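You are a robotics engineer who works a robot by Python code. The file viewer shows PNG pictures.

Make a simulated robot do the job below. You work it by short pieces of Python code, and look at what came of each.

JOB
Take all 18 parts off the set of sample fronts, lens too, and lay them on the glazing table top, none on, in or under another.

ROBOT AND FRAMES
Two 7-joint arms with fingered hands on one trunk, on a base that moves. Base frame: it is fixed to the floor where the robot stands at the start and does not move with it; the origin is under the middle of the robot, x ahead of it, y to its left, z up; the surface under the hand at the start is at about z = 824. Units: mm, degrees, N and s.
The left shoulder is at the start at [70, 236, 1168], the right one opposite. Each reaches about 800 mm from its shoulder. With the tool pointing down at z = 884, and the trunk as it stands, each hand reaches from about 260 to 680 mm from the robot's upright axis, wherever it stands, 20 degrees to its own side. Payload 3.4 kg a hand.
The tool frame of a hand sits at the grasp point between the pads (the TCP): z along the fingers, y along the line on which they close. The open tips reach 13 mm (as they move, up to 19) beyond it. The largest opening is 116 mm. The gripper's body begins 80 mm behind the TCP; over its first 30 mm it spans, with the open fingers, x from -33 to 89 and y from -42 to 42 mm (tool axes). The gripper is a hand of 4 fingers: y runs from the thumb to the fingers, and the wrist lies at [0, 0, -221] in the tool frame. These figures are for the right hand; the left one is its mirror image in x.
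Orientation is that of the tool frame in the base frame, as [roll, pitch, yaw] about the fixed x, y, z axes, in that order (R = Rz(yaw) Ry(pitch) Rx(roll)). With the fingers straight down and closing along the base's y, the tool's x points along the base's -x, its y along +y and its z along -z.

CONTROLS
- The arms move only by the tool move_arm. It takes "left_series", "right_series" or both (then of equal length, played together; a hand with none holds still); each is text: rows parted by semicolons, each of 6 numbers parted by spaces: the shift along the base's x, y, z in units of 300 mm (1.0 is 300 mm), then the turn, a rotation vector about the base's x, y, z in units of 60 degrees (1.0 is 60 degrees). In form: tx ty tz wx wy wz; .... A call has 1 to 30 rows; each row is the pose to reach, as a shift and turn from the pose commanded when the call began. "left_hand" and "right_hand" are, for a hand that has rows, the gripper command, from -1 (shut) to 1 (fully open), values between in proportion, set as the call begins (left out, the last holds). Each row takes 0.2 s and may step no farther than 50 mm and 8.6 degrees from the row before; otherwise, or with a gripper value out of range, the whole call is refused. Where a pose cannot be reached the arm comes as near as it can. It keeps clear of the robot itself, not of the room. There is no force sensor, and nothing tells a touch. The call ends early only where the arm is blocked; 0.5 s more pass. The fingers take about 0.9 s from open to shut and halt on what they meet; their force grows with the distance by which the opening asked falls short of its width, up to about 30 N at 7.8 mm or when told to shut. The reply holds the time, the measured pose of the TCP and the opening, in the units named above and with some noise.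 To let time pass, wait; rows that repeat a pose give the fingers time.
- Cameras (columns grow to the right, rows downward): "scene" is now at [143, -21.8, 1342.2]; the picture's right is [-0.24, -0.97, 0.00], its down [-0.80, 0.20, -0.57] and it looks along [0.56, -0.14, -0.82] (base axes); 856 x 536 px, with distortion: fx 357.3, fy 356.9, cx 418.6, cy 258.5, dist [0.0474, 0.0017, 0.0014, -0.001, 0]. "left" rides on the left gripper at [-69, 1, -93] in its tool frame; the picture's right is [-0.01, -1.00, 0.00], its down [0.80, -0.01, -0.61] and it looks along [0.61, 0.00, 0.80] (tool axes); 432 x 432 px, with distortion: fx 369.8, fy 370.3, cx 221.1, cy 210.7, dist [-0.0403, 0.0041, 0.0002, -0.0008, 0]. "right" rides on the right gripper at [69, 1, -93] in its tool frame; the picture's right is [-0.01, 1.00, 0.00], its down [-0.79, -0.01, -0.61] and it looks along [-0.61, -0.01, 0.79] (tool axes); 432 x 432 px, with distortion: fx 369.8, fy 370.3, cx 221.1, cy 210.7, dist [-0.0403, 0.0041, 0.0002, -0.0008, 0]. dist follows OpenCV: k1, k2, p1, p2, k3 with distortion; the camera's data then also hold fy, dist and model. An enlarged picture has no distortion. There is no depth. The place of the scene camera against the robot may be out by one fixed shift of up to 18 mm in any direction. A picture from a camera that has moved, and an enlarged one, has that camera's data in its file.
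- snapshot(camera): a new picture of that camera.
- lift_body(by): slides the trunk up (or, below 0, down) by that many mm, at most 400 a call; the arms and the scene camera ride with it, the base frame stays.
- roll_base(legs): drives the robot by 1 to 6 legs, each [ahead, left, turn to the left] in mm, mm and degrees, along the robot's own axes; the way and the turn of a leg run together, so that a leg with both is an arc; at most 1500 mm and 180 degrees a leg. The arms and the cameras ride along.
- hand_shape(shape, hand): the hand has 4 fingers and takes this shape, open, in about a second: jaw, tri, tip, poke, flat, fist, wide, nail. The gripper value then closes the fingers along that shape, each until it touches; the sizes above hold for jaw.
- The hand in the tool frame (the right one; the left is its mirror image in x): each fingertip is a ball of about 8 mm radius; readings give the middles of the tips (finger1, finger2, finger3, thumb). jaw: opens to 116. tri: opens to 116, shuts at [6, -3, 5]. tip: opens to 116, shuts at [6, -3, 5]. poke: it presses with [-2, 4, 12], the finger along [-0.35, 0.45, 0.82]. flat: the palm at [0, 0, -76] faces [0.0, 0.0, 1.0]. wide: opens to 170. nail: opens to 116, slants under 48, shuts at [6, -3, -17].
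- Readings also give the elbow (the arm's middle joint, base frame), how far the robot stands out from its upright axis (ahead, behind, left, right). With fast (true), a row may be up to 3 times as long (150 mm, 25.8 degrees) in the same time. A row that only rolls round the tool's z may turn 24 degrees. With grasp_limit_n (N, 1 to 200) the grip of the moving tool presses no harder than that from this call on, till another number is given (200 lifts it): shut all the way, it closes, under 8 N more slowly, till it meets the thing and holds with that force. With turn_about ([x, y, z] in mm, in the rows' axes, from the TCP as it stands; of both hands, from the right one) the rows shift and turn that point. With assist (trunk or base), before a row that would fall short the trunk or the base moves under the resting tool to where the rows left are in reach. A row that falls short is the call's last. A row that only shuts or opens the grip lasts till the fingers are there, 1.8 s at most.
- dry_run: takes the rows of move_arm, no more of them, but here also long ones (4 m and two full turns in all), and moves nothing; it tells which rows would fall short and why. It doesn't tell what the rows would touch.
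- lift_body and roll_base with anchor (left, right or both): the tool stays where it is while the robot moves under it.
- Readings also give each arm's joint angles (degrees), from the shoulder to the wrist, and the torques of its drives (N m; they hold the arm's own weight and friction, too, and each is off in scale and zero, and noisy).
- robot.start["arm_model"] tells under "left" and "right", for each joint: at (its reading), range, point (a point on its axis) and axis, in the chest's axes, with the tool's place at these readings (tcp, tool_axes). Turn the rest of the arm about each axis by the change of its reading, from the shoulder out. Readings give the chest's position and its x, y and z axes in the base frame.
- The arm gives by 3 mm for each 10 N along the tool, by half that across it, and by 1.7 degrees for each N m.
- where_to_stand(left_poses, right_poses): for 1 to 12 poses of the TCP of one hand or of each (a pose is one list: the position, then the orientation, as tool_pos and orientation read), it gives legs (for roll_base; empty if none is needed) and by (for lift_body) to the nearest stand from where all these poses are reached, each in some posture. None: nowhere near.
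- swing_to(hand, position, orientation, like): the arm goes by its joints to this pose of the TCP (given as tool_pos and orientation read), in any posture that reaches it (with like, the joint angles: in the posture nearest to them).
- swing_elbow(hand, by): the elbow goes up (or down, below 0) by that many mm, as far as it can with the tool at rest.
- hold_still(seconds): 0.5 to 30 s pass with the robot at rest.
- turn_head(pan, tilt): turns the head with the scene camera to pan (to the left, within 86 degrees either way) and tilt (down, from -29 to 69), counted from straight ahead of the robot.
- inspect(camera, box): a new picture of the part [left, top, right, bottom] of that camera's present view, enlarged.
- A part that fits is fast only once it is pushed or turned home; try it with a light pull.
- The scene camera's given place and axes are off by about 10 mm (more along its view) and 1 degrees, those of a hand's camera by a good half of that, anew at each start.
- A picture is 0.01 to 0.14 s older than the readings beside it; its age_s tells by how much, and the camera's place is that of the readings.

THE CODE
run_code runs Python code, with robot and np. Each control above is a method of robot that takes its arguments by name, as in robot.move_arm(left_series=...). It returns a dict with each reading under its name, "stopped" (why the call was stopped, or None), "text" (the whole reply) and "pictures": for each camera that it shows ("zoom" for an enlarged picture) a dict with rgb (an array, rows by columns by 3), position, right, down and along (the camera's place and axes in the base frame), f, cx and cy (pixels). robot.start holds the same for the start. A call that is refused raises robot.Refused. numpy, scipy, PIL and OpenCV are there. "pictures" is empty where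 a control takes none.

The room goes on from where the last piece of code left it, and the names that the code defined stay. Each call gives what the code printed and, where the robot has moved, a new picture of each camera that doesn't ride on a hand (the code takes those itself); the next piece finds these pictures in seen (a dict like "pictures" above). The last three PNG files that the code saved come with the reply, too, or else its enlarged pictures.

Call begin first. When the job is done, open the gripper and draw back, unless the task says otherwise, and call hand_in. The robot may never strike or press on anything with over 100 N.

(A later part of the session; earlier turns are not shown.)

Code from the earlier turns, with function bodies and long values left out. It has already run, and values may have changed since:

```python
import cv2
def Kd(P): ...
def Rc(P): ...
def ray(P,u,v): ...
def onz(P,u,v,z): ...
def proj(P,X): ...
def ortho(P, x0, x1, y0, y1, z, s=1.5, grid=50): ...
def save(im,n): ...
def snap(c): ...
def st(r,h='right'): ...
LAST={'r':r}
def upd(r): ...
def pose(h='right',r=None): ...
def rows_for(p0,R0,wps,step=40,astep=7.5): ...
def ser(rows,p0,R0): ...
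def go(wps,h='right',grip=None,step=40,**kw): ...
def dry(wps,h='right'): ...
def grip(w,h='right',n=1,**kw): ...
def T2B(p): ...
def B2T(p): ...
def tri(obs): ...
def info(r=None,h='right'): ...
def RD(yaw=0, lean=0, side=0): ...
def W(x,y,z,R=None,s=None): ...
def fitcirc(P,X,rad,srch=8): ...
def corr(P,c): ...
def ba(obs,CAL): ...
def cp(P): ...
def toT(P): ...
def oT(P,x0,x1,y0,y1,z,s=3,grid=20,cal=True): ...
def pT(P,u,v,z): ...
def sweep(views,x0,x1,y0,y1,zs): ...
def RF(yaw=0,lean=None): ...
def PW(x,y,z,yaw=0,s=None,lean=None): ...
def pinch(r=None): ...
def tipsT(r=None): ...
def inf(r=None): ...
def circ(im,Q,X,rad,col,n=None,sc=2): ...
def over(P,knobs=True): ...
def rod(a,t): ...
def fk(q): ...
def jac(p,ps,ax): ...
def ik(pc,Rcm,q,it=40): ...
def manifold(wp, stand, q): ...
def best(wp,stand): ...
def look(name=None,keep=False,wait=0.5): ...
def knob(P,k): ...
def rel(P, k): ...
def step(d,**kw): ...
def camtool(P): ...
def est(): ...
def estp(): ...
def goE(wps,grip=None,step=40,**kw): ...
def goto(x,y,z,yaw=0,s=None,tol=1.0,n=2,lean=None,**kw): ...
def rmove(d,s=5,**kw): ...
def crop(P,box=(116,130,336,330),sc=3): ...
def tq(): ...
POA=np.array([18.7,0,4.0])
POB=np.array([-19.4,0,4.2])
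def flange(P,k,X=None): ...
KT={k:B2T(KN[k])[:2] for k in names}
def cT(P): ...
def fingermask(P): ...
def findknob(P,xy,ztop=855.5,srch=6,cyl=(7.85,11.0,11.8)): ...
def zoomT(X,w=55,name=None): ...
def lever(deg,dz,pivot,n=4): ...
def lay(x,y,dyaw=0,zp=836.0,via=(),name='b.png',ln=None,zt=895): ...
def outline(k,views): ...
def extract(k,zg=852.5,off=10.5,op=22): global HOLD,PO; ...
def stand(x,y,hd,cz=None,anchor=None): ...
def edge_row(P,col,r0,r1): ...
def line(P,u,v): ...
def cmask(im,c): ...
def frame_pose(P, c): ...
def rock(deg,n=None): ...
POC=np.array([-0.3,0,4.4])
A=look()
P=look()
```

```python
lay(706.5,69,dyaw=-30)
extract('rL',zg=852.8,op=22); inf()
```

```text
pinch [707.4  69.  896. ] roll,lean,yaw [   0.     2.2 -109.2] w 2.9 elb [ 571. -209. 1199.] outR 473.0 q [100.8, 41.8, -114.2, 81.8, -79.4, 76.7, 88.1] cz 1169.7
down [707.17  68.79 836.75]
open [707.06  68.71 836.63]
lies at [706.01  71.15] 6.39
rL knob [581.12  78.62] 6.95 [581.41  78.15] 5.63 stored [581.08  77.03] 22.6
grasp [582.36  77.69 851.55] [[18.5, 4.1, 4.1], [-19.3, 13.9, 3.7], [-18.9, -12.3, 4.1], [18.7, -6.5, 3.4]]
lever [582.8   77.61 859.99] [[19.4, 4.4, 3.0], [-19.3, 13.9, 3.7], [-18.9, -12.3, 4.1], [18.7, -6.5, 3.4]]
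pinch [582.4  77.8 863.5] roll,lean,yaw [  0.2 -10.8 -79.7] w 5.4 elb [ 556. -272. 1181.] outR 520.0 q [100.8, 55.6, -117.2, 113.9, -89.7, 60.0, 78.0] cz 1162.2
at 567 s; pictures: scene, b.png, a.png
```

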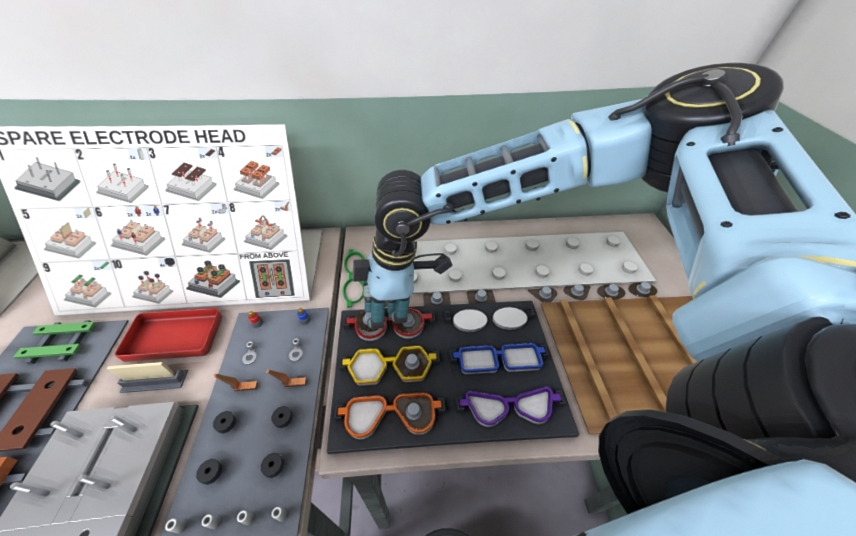

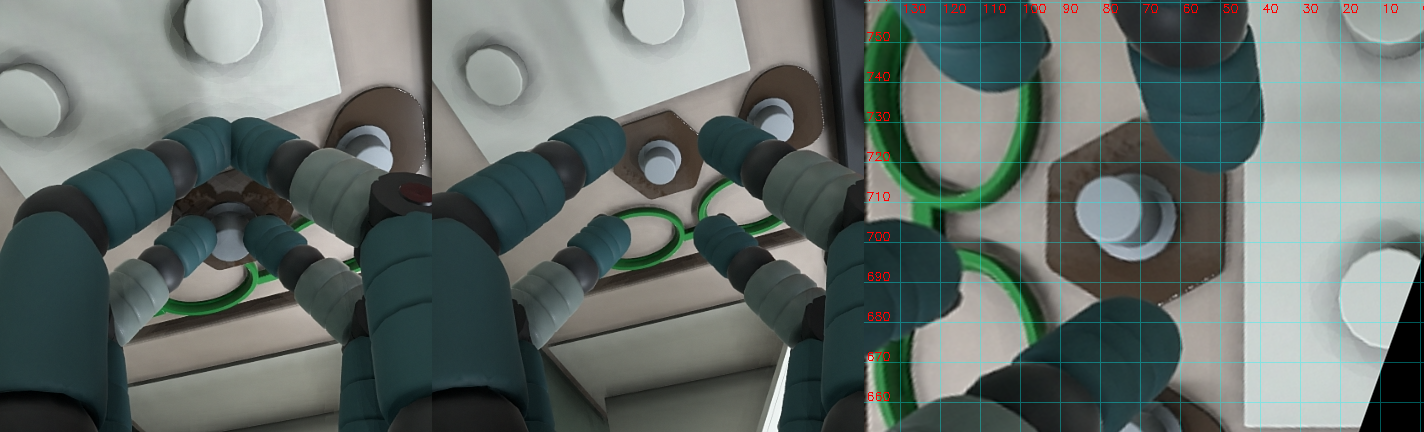

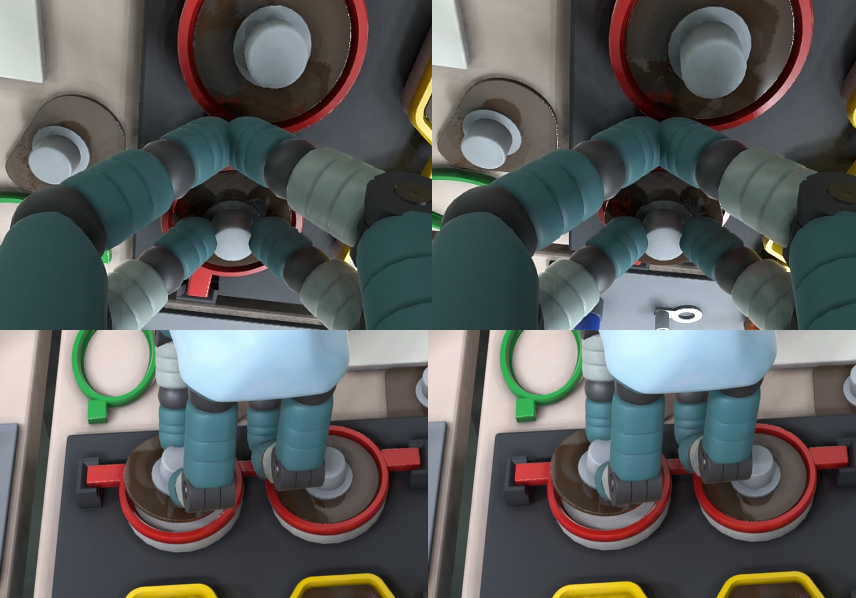

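```python
lay(761.5,68,dyaw=0)
PO=POC
r=goE([PW(620,-40,915,-90,lean=0)],grip=48/58-1); inf()
print(dry([PW(507.6,-125,900,-90,lean=0),PW(507.6,-125,843,-90,lean=0)]))
r=goE([PW(560,-100,905,-90,lean=0)]); inf()
goto(507.6,-125,885,-90,lean=0,s=20,n=1); inf(); P=look()
save(oT(P,460,560,-200,-50,845,6,10),'a.png')
```

```text
pinch [761.   67.4 895.6] roll,lean,yaw [ -0.    1.8 -79.2] w 5.4 elb [ 573. -177. 1186.] outR 447.0 q [97.3, 36.1, -112.3, 62.9, -77.6, 78.1, 45.7] cz 1166.3
down [761.81  66.99 835.74]
open [761.72  66.96 835.57]
lies at [762.33  65.86] 6.28
pinch [619.5 -39.9 914.9] roll,lean,yaw [  0.7  -0.  -90.3] w 48.0 elb [ 529. -330. 1197.] outR 553.0 q [111.2, 68.8, -118.1, 117.5, -87.8, 79.0, 78.9] cz 1165.0
right hand would fall short: row 1, 2 (row 1: joint 4 at its end (1 is at the shoulder); short by 13.0 mm and 0.0 degrees; another posture of the arm reaches the last pose; with assist the robot looks for a place from which the rows are in reach)
right fingertips at the last pose, as now bent (base frame): [[490.0, -82.0, 844.0], [485.0, -44.0, 844.0], [548.0, -36.0, 843.0], [554.0, -73.0, 843.0]]
pinch [560.4 -98.  905.8] roll,lean,yaw [ -0.2  -0.  -90.1] w 48.0 elb [ 477. -393. 1166.] outR 574.0 q [111.1, 86.8, -118.5, 134.9, -94.5, 83.9, 80.2] cz 1165.0
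pinch [ 516.3 -121.1  887.5] roll,lean,yaw [ -0.2  -0.  -89.7] w 48.0 elb [ 447. -417. 1154.] outR 578.0 q [107.1, 95.6, -119.7, 144.3, -101.2, 84.1, 81.5] cz 1164.9
at 584 s; pictures: scene, b.png, a.png
```

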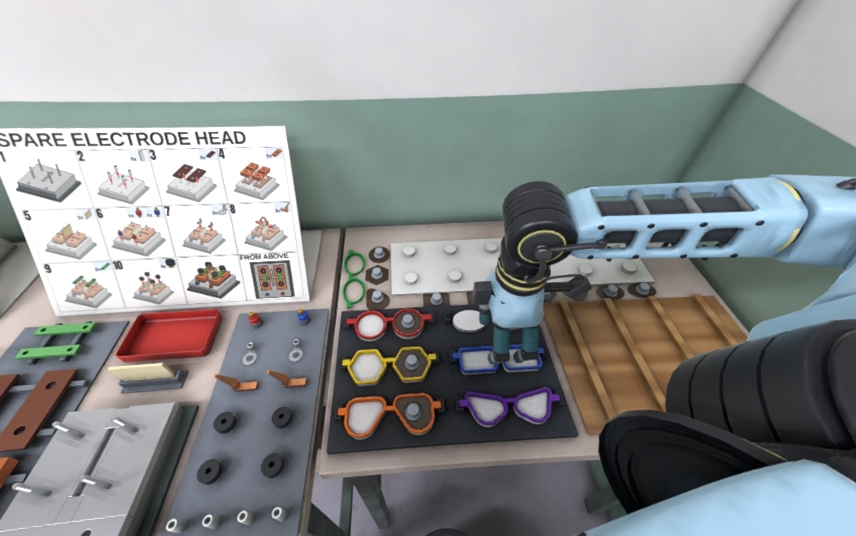

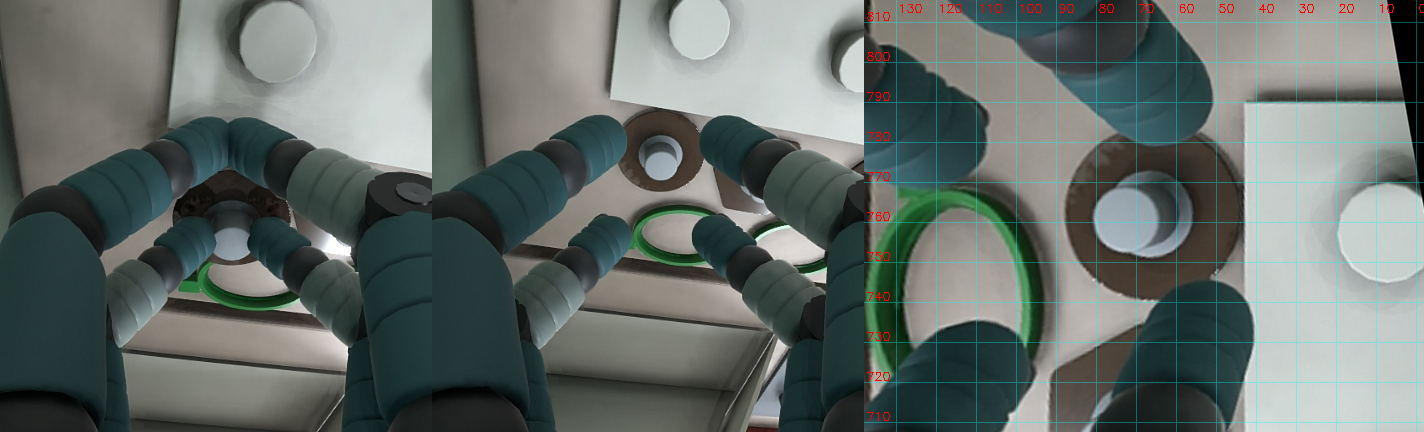

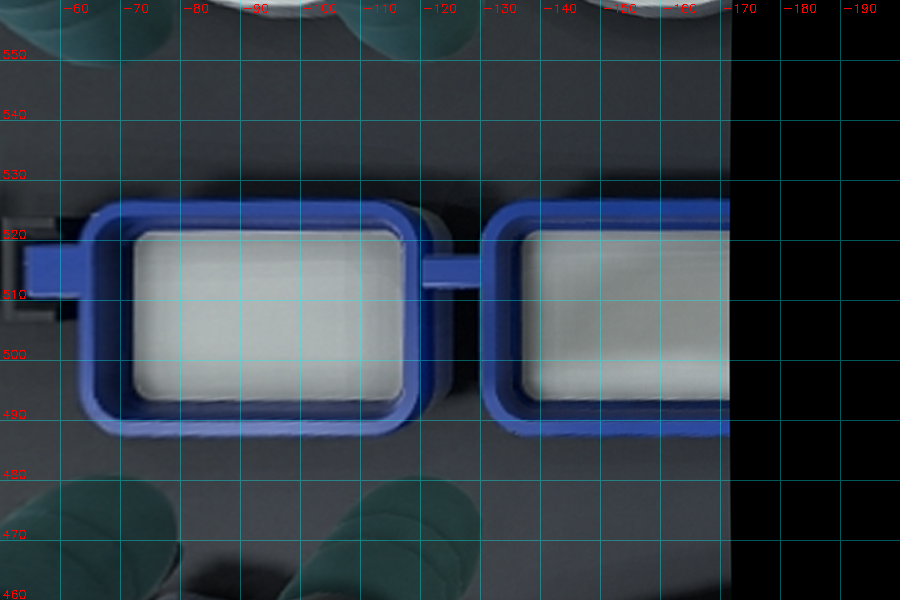

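```python
rmove([20,0,15],s=15)
r=upd(robot.lift_body(by=130,anchor='right')); inf(); print(r['stopped'])
def pickframe(c,x,y,yaw,op,force=8,z=842.8):
    global PO; PO=POC
    grip(op)
    goto(x,y,858,yaw,lean=0,s=12,n=1)
    goto(x,y,z,yaw,lean=0,s=3,n=1,tol=1.3); A=look(); print(estp(),LAST['r']['right_fingertips'])
    grip(0,n=3,grasp_limit_n=force); B=look(); eg=estp(); print(eg,LAST['r']['right_fingertips'])
    rmove([0,0,14],s=2); C=look(wait=1.5); print(estp(),LAST['r']['right_fingertips'])
    save(np.hstack([X_['rgb'] for X_ in (A,B,C)]),'a.png'); Q=zoomT([x,y,850],w=70,name='b.png')
    return eg
goto(507.2,-125,885,-90,lean=0,s=15,n=0); inf()
eg=pickframe('b',507.2,-125,-90,47)
```

```text
pinch [ 535.4 -121.3  902. ] roll,lean,yaw [ -0.2   0.2 -89.6] w 48.0 elb [ 490. -384. 1281.] outR 573.0 q [98.9, 82.4, -135.5, 130.0, -114.6, 62.0, 85.1] cz 1294.0
None
pinch [ 505.2 -124.2  884.6] roll,lean,yaw [ -0.2  -0.3 -90. ] w 48.0 elb [ 485. -381. 1276.] outR 574.0 q [94.5, 82.5, -137.6, 133.4, -122.3, 59.4, 91.8] cz 1294.1
[ 507.29 -124.27  842.73] [[19.9, 32.5, 5.0], [-18.6, 32.0, 4.6], [-19.0, -31.6, 4.7], [18.5, -31.5, 5.6]]
[ 506.56 -123.89  843.47] [[19.2, 25.8, 4.9], [-18.2, 25.8, 4.8], [-18.6, -25.2, 5.6], [18.5, -24.5, 5.5]]
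[ 507.7  -124.13  855.53] [[19.2, 25.8, 4.9], [-18.2, 25.8, 4.8], [-18.6, -25.2, 5.6], [18.5, -24.5, 5.5]]
at 598 s; pictures: scene, a.png, b.png
```

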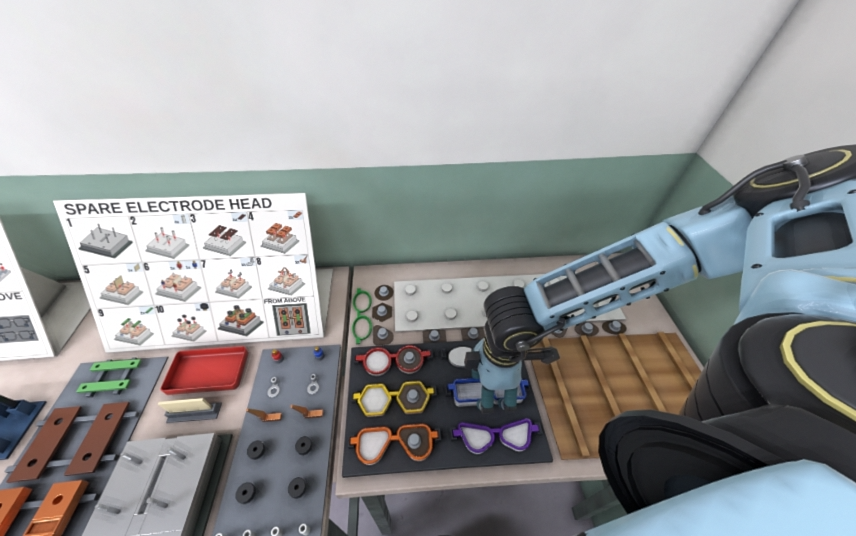

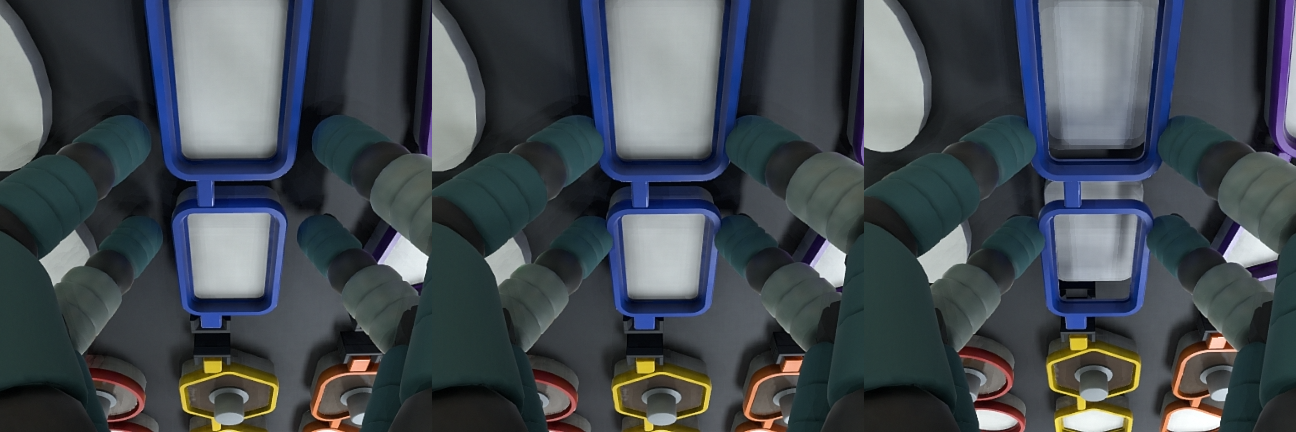

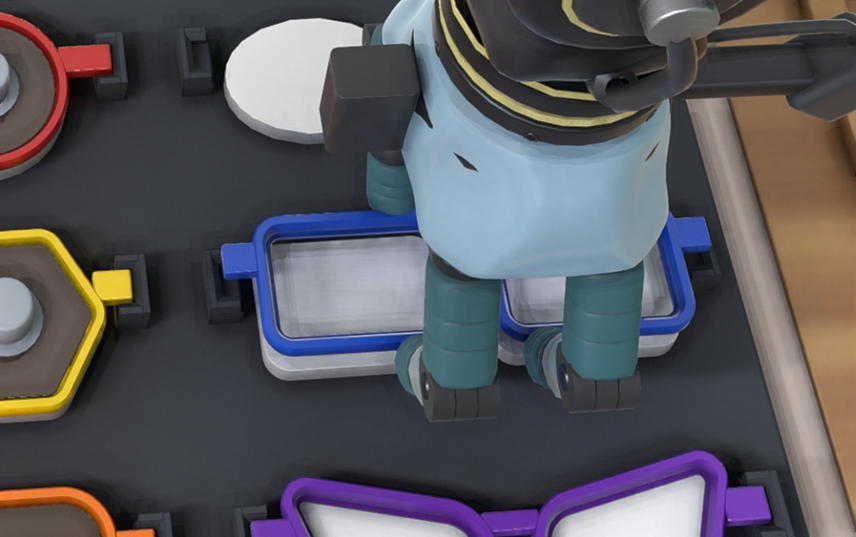

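```python
rmove([0,0,40],s=8)
r=goE([PW(690,-150,900,-40,lean=0)],step=22); inf()
r=upd(robot.lift_body(by=-125,anchor='right')); inf()
r=goE([PW(704,-320,895,0,lean=0)],step=22); inf()
r=goE([PW(704,-440,885,0,lean=0)],step=22); inf()
r=upd(robot.turn_head(pan=-60,tilt=45))
goto(704,-490,865,0,lean=0,s=10,n=1); inf(); P=look()
save(np.hstack([cv2.resize(P['rgb'],None,fx=2,fy=2),oT(P,580,796,-590,-410,823.7,4,10)]),'a.png')
```

```text
pinch [ 689.  -150.9  901.7] roll,lean,yaw [  0.1   0.1 -40.2] w 34.3 elb [ 512. -355. 1276.] outR 558.0 q [84.3, 75.5, -113.3, 97.2, -95.8, 61.5, 5.7] cz 1294.3
pinch [ 688.6 -150.4  900.8] roll,lean,yaw [  0.2   0.2 -40.2] w 34.3 elb [ 489. -378. 1173.] outR 566.0 q [95.1, 83.2, -103.9, 105.9, -92.1, 81.3, 5.1] cz 1174.8
pinch [ 703.5 -319.1  895.6] roll,lean,yaw [ 0.1 -0.3  0.1] w 34.3 elb [ 419. -427. 1167.] outR 634.0 q [92.2, 100.9, -100.2, 95.5, -91.1, 82.2, -63.5] cz 1171.1
pinch [ 703.3 -440.3  886. ] roll,lean,yaw [-0.2  0.1  0. ] w 34.7 elb [ 400. -437. 1163.] outR 736.0 q [91.4, 105.8, -100.8, 79.2, -88.9, 80.5, -84.7] cz 1168.9
pinch [ 704.2 -488.9  865.3] roll,lean,yaw [ 0.3 -0.3  0.2] w 34.7 elb [ 415. -431. 1161.] outR 778.0 q [89.9, 103.3, -104.5, 66.7, -83.7, 76.8, -95.5] cz 1168.9
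at 614 s; pictures: scene, a.png
```

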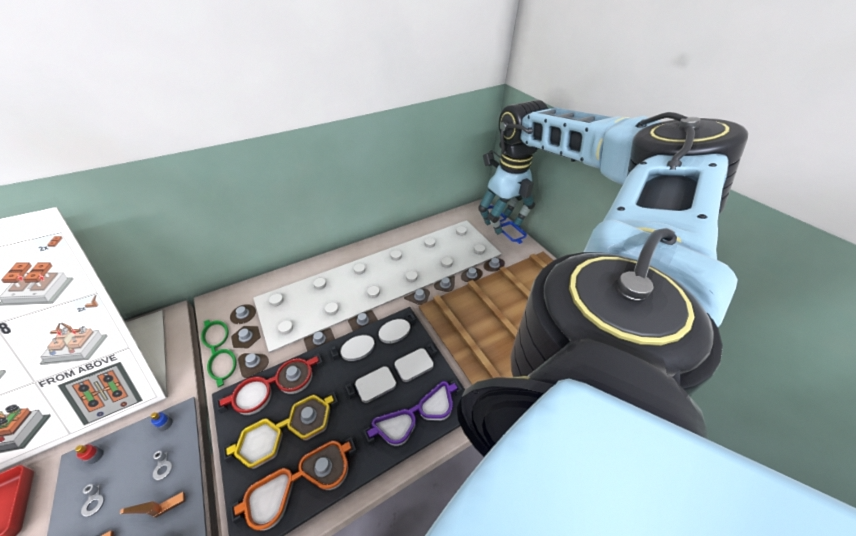

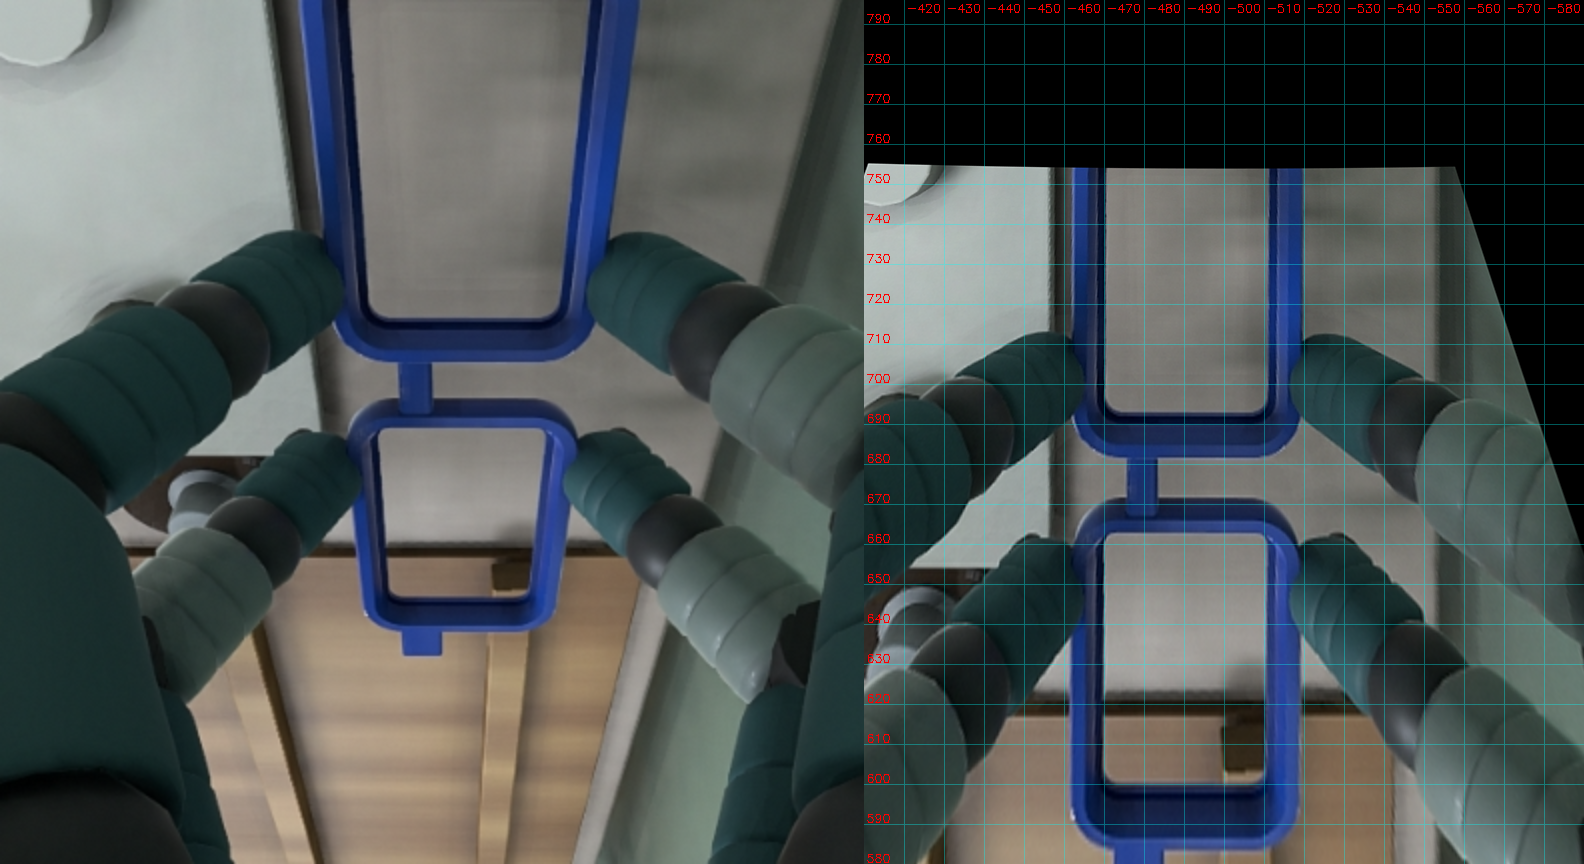

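```python
goto(704,-495,842,0,lean=0,s=6,n=1); goto(704,-495,831.5,0,lean=0,s=2,n=0); print(estp())
grip(44,n=3); A=look(); rmove([0,0,12],s=3); B=look(); rmove([0,0,22],s=10); P=look(); print(estp())
save(np.hstack([A['rgb'],B['rgb'],oT(P,620,764,-570,-440,830,3,10)]),'a.png')
```

```text
[ 705.07 -494.67  831.75]
[ 703.73 -495.5   865.02]
at 623 s; pictures: scene, a.png
```

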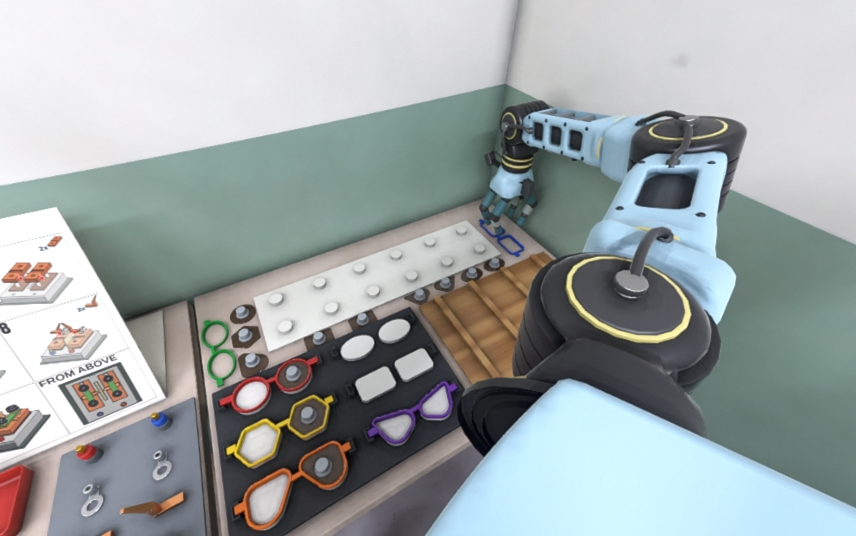

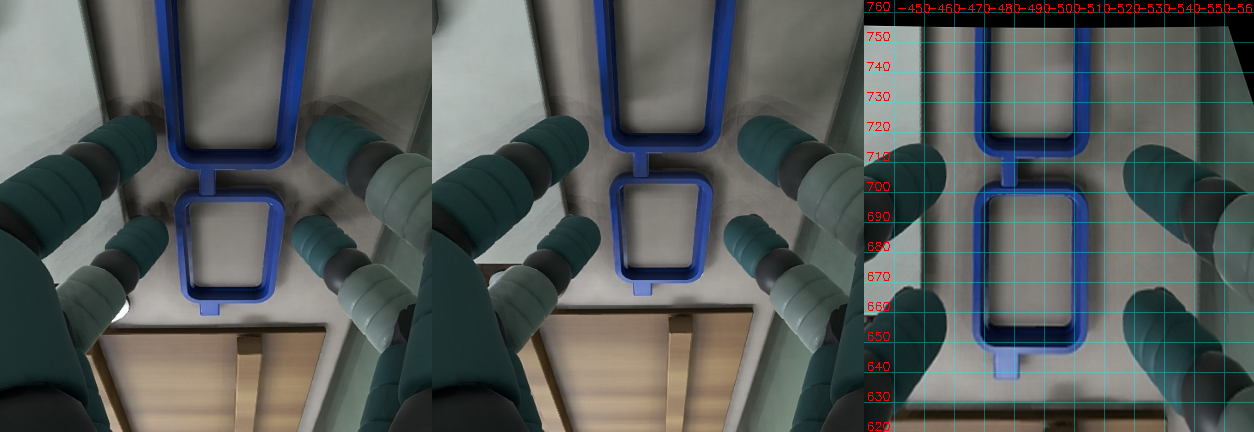

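```python
goto(707,-456,860,0,lean=0,s=15,n=0); grip(3,n=2)
goto(707,-456,834.6,0,lean=0,s=4,n=1,tol=1.3); print(estp(),LAST['r']['right_fingertips'])
r=goE([PW(707,-468,834.4,0,2,lean=0),PW(707,-474,832.6,0,2,lean=0),PW(707,-490,832.6,0,2,lean=0)]); P=look(); print(estp(),LAST['r']['right_fingertips'])
save(np.hstack([cv2.resize(P['rgb'],None,fx=2,fy=2),oT(P,620,764,-570,-440,830,6,10)]),'a.png')
```

```text
[ 707.   -456.75  834.7 ] [[18.5, 8.7, 3.7], [-18.7, 10.4, 4.1], [-19.0, -8.9, 3.9], [18.8, -9.3, 5.2]]
[ 706.76 -489.85  833.22] [[19.0, 8.8, 4.5], [-19.2, 10.6, 5.0], [-19.0, -8.9, 3.9], [18.9, -9.1, 5.1]]
at 633 s; pictures: scene, a.png
```

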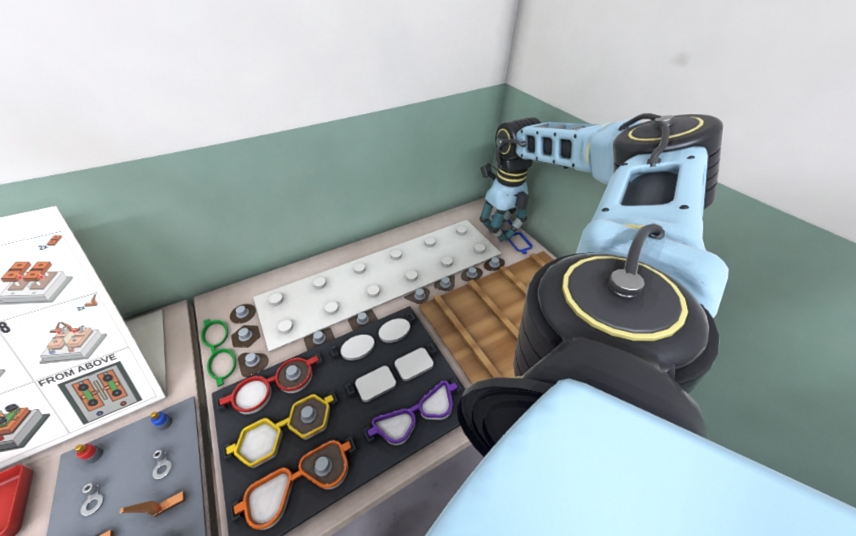

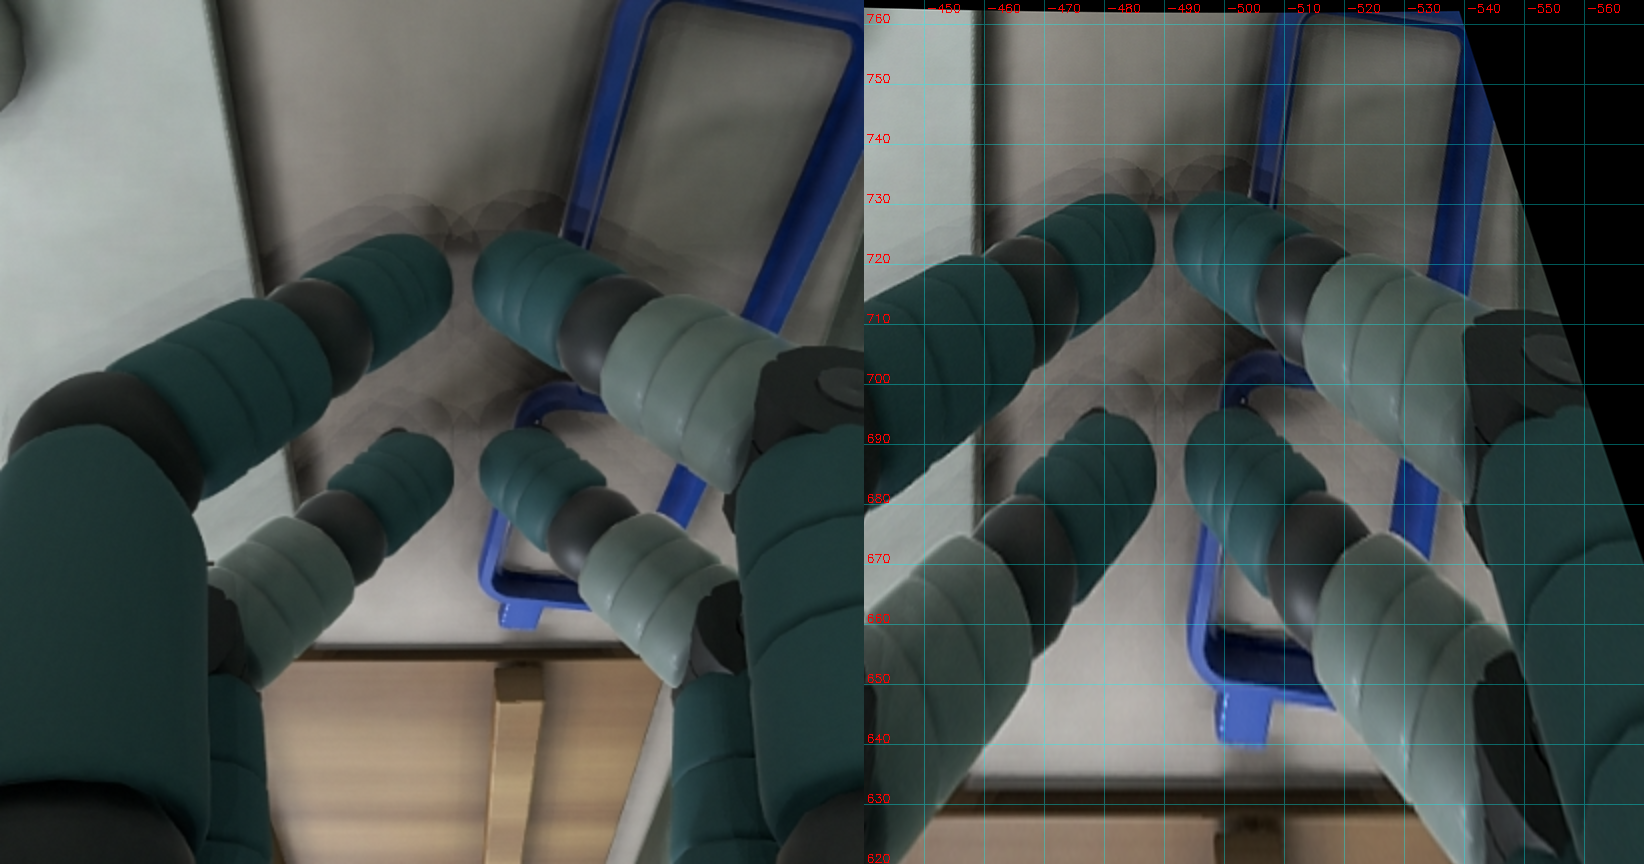

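```python
rmove([0,0,12],s=3); rmove([0,15,25],s=10); P=look(); print(estp())
save(np.hstack([cv2.resize(P['rgb'],None,fx=2,fy=2),oT(P,620,764,-570,-440,830,6,10)]),'a.png')
```

```text
[ 707.47 -473.85  870.16]
at 636 s; pictures: scene, a.png
```

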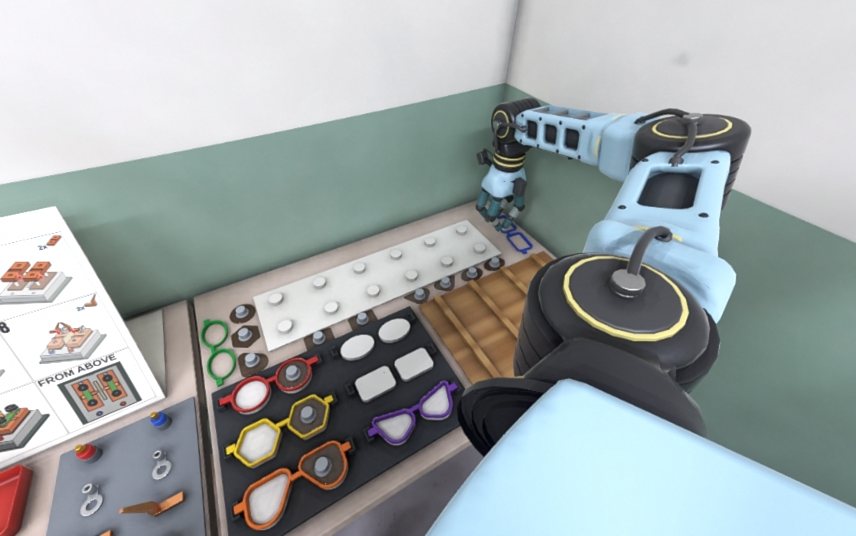

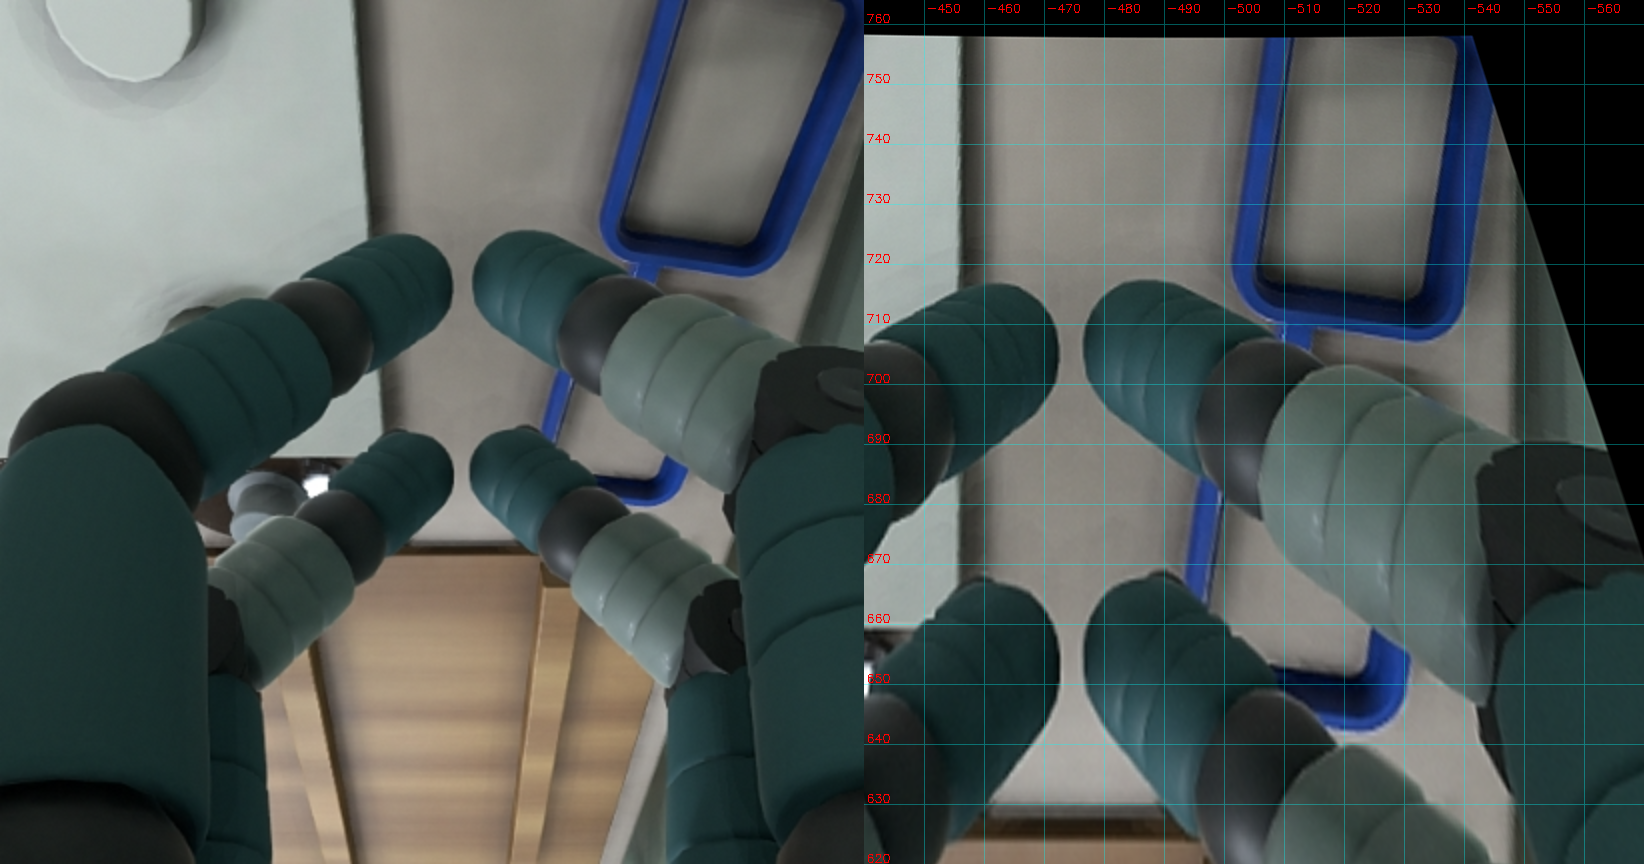

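```python
goto(703,-474,842,0,lean=0,s=10,n=1); goto(703,-474,831.6,0,lean=0,s=3,n=1,tol=1.0); print(estp())
ims=[]
for d in (8,6,5):
    rmove([0,-d,0],s=2); P=look(); print(estp(),LAST['r']['right_fingertips']); ims.append(oT(P,630,764,-560,-460,830,5,10))
save(np.hstack(ims),'a.png')
```

```text
[ 702.47 -474.26  831.68]
[ 703.38 -481.65  831.89] [[19.0, 8.8, 4.5], [-19.4, 8.3, 4.9], [-19.0, -8.9, 3.9], [18.9, -9.1, 5.1]]
[ 702.78 -486.55  830.43] [[19.0, 8.8, 4.5], [-19.4, 8.3, 4.9], [-19.0, -8.9, 3.9], [18.9, -9.1, 5.1]]
[ 703.56 -493.85  831.81] [[19.0, 8.8, 4.5], [-19.4, 8.3, 4.9], [-19.0, -8.9, 3.9], [18.9, -9.1, 5.1]]
at 645 s; pictures: scene, a.png
```

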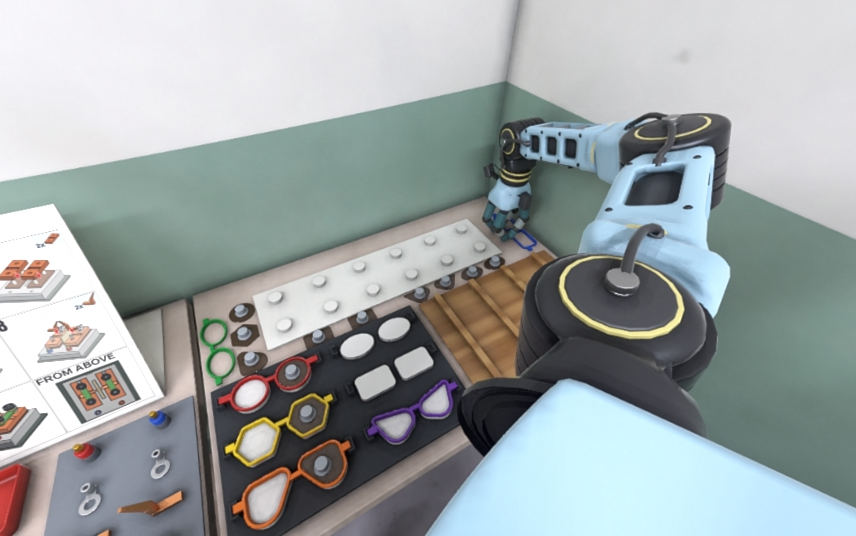

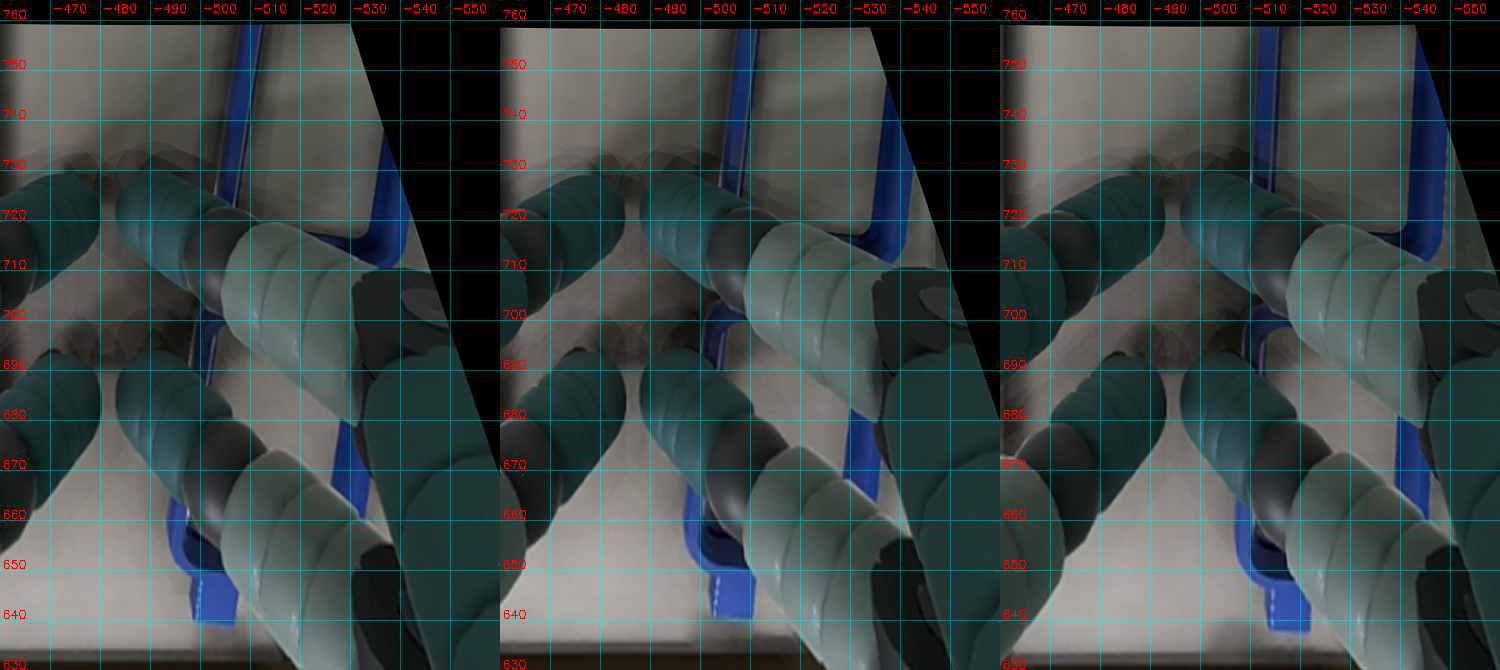

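```python
rmove([0,4,0],s=2); rmove([0,0,12],s=4); rmove([0,10,45],s=15)
PO=POB; r=goE([PW(704,-470,900,0,lean=30)],grip=60/58-1); inf(); P=look(); save(oT(P,600,816,-590,-410,830,4,10),'b.png')
r=goE([PW(704,-320,910,-20,lean=10)],grip=22/58-1); inf()
r=goE([PW(660,-100,915,-70,lean=0)]); inf()
r=upd(robot.turn_head(pan=-35,tilt=55))
r=upd(robot.lift_body(by=130,anchor='right')); inf()
PO=POA; print(dry([PW(520,10,900,-100.5,lean=-2),PW(434,13,890,-100.5,lean=-2),PW(434,13,852,-100.5,lean=-2),PW(434,13,860,-100.5,lean=11)]))
```

```text
pinch [ 704.2 -468.5  899.5] roll,lean,yaw [ 0.1 29.8 -0.2] w 59.9 elb [ 305. -461. 1156.] outR 761.0 q [92.5, 126.0, -101.1, 97.0, -94.8, 51.3, -85.5] cz 1166.0
pinch [ 700.2 -320.6  910. ] roll,lean,yaw [  0.   10.2 -19.9] w 21.8 elb [ 404. -438. 1168.] outR 646.0 q [85.7, 105.2, -91.6, 102.7, -98.2, 77.5, -39.2] cz 1164.9
pinch [ 661.3 -100.7  913. ] roll,lean,yaw [ -0.2   0.1 -70.2] w 22.3 elb [ 497. -372. 1156.] outR 565.0 q [82.4, 81.0, -86.1, 110.7, -92.4, 87.2, 41.9] cz 1163.9
pinch [661.3 -99.8 914.1] roll,lean,yaw [ -0.2   0.1 -70.1] w 22.3 elb [ 511. -351. 1261.] outR 557.0 q [75.7, 74.9, -100.5, 103.1, -99.7, 67.4, 42.6] cz 1291.6
every row is in reach
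right fingertips at the last pose, as now bent (base frame): [[410.0, 69.0, 860.0], [412.0, 107.0, 853.0], [449.0, 105.0, 853.0], [448.0, 68.0, 859.0]]
at 658 s; pictures: scene, b.png
```

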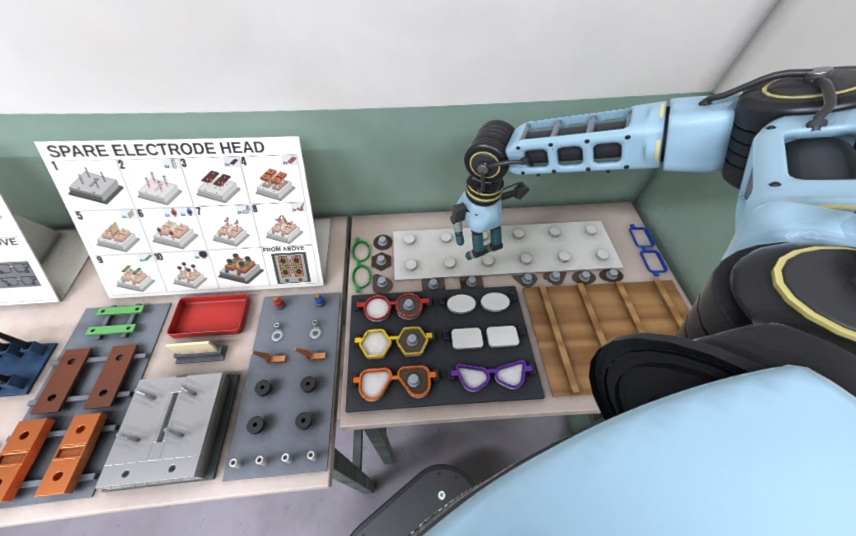

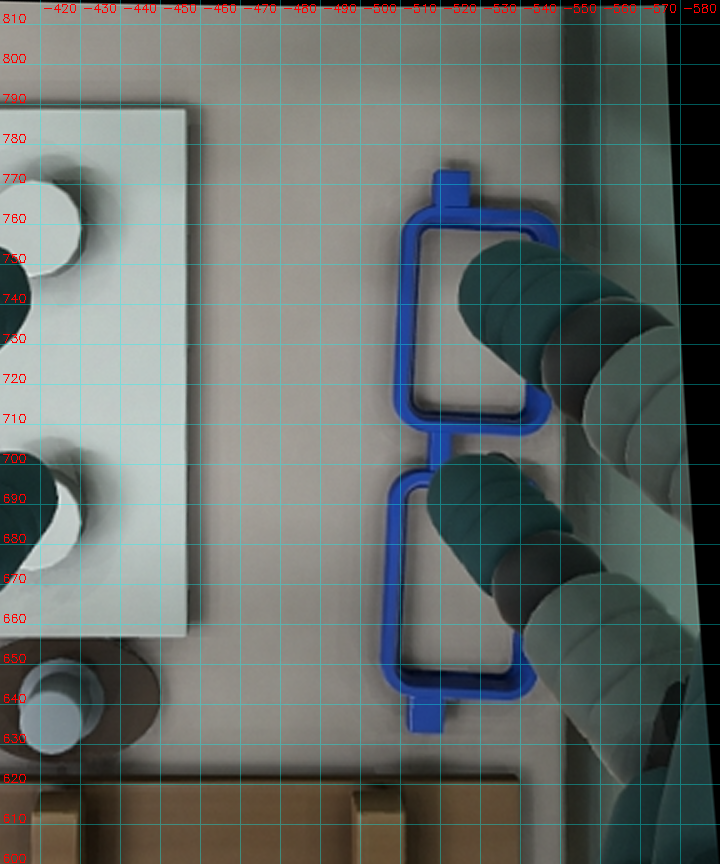

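```python
r=upd(robot.lift_body(by=-115,anchor='right')); inf()
r=goE([PW(560,0,915,-100.5,lean=-2)]); inf()
extract('yR',zg=852.8,op=22); inf()
```

```text
pinch [ 675.1 -136.3  915.2] roll,lean,yaw [ -0.1  -0.  -70.1] w 22.3 elb [ 496. -371. 1174.] outR 565.0 q [86.3, 80.9, -92.2, 110.5, -92.7, 84.7, 41.9] cz 1175.8
pinch [561.2   0.1 915.9] roll,lean,yaw [   0.2   -1.9 -100. ] w 22.3 elb [ 547. -293. 1165.] outR 526.0 q [86.8, 61.4, -92.6, 122.7, -95.1, 84.4, 103.6] cz 1174.1
yR knob [508.27  12.43] 5.29 [508.79  12.52] 4.56 stored [507.57  11.4 ] 22.3
grasp [508.64  12.07 853.63] [[19.0, 15.4, 4.0], [-18.9, 6.1, 4.2], [-18.6, -3.7, 4.6], [18.4, -10.3, 3.8]]
Traceback (most recent call last):
  File "code75", line 4, in <module>
    extract('yR',zg=852.8,op=22); inf()
    ~~~~~~~^^^^^^^^^^^^^^^^^^^^^
  File "code43", line 20, in extract
    save(cv2.resize(A['rgb'],None,fx=2,fy=2),'a.png'); raise Exception('bad grasp')
                                                       ^^^^^^^^^^^^^^^^^^^^^^^^^^^^
Exception: bad grasp
at 670 s; pictures: scene, a.png
```

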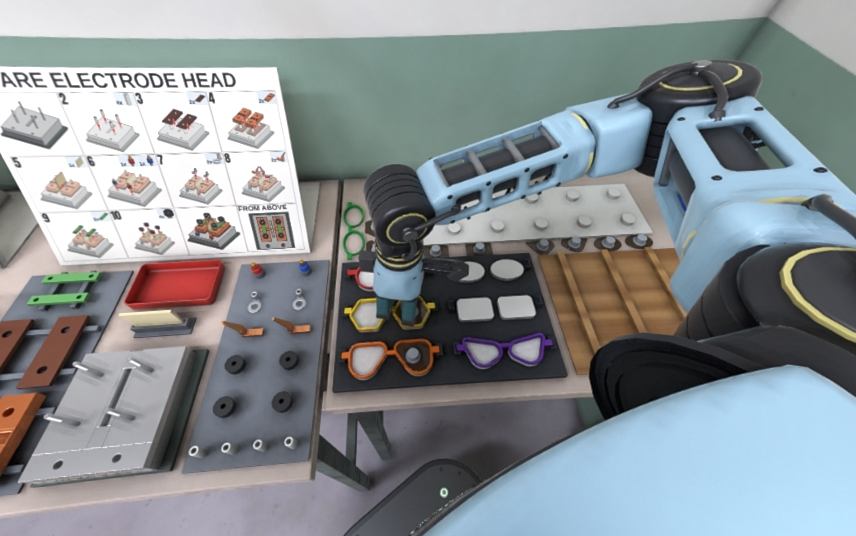

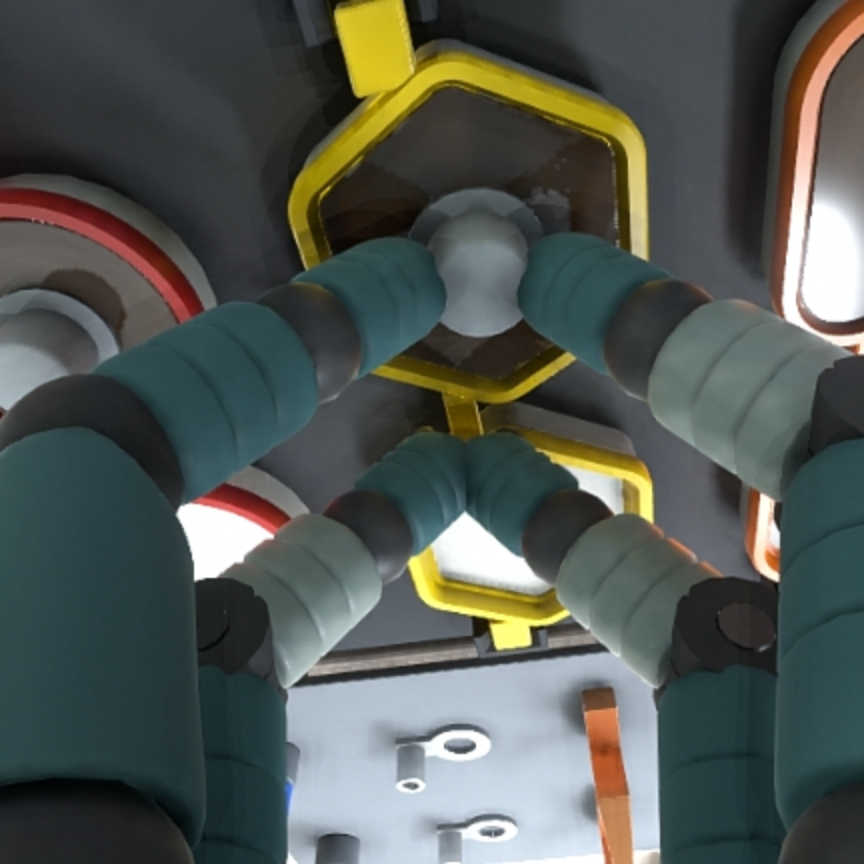

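```python
def finish_extract(k,xy):
    global HOLD
    sg=1 if k[1]=='R' else -1; piv=POB if sg>0 else POA; idx=(0,3) if sg>0 else (1,2)
    A=look(); e=estp(); T=np.array(LAST['r']['right_fingertips']); print('grasp',e,T.tolist())
    if not (23<T[idx[0],1]-T[idx[1],1]<29.5 and abs(T[idx[0],1]+T[idx[1],1])<6): raise Exception('bad grasp')
    lever(5*sg,-1.5,piv); lever(8*sg,0,piv,6); B=look(); print('lever',estp(),LAST['r']['right_fingertips'])
    Q=zoomT([xy[0]-10,xy[1]+30*sg,860]); rmove([0,0,5],s=2.5); Q2=zoomT([xy[0]-10,xy[1]+30*sg,860])
    save(np.vstack([np.hstack([A['rgb'],B['rgb']])[:330,:856],cv2.resize(np.hstack([Q['rgb'],Q2['rgb']]),(856,268),interpolation=cv2.INTER_AREA)]),'a.png')
    HOLD=dict(k=k,yaw=-90-10.5*sg,ln=-2*sg,zg=e[2],xy=xy)
grip(22,n=2); rmove([-2,0,-1.5],s=2); grip(0,n=2,grasp_limit_n=15)
finish_extract('yR',KT['yR']); inf()
```

```text
grasp [506.92  12.43 851.9 ] [[19.3, 13.0, 3.4], [-19.0, 6.2, 4.5], [-19.1, -5.3, 4.1], [19.0, -13.1, 3.4]]
lever [507.35  12.98 858.93] [[19.3, 13.0, 3.4], [-18.9, 4.8, 2.6], [-18.7, -4.8, 2.9], [19.0, -13.1, 3.4]]
pinch [506.7  12.7 863.4] roll,lean,yaw [  -0.1   10.7 -100.5] w 8.9 elb [ 564. -225. 1136.] outR 477.0 q [80.6, 46.2, -97.0, 117.6, -97.8, 90.5, 115.0] cz 1174.1
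at 678 s; pictures: scene, a.png
```

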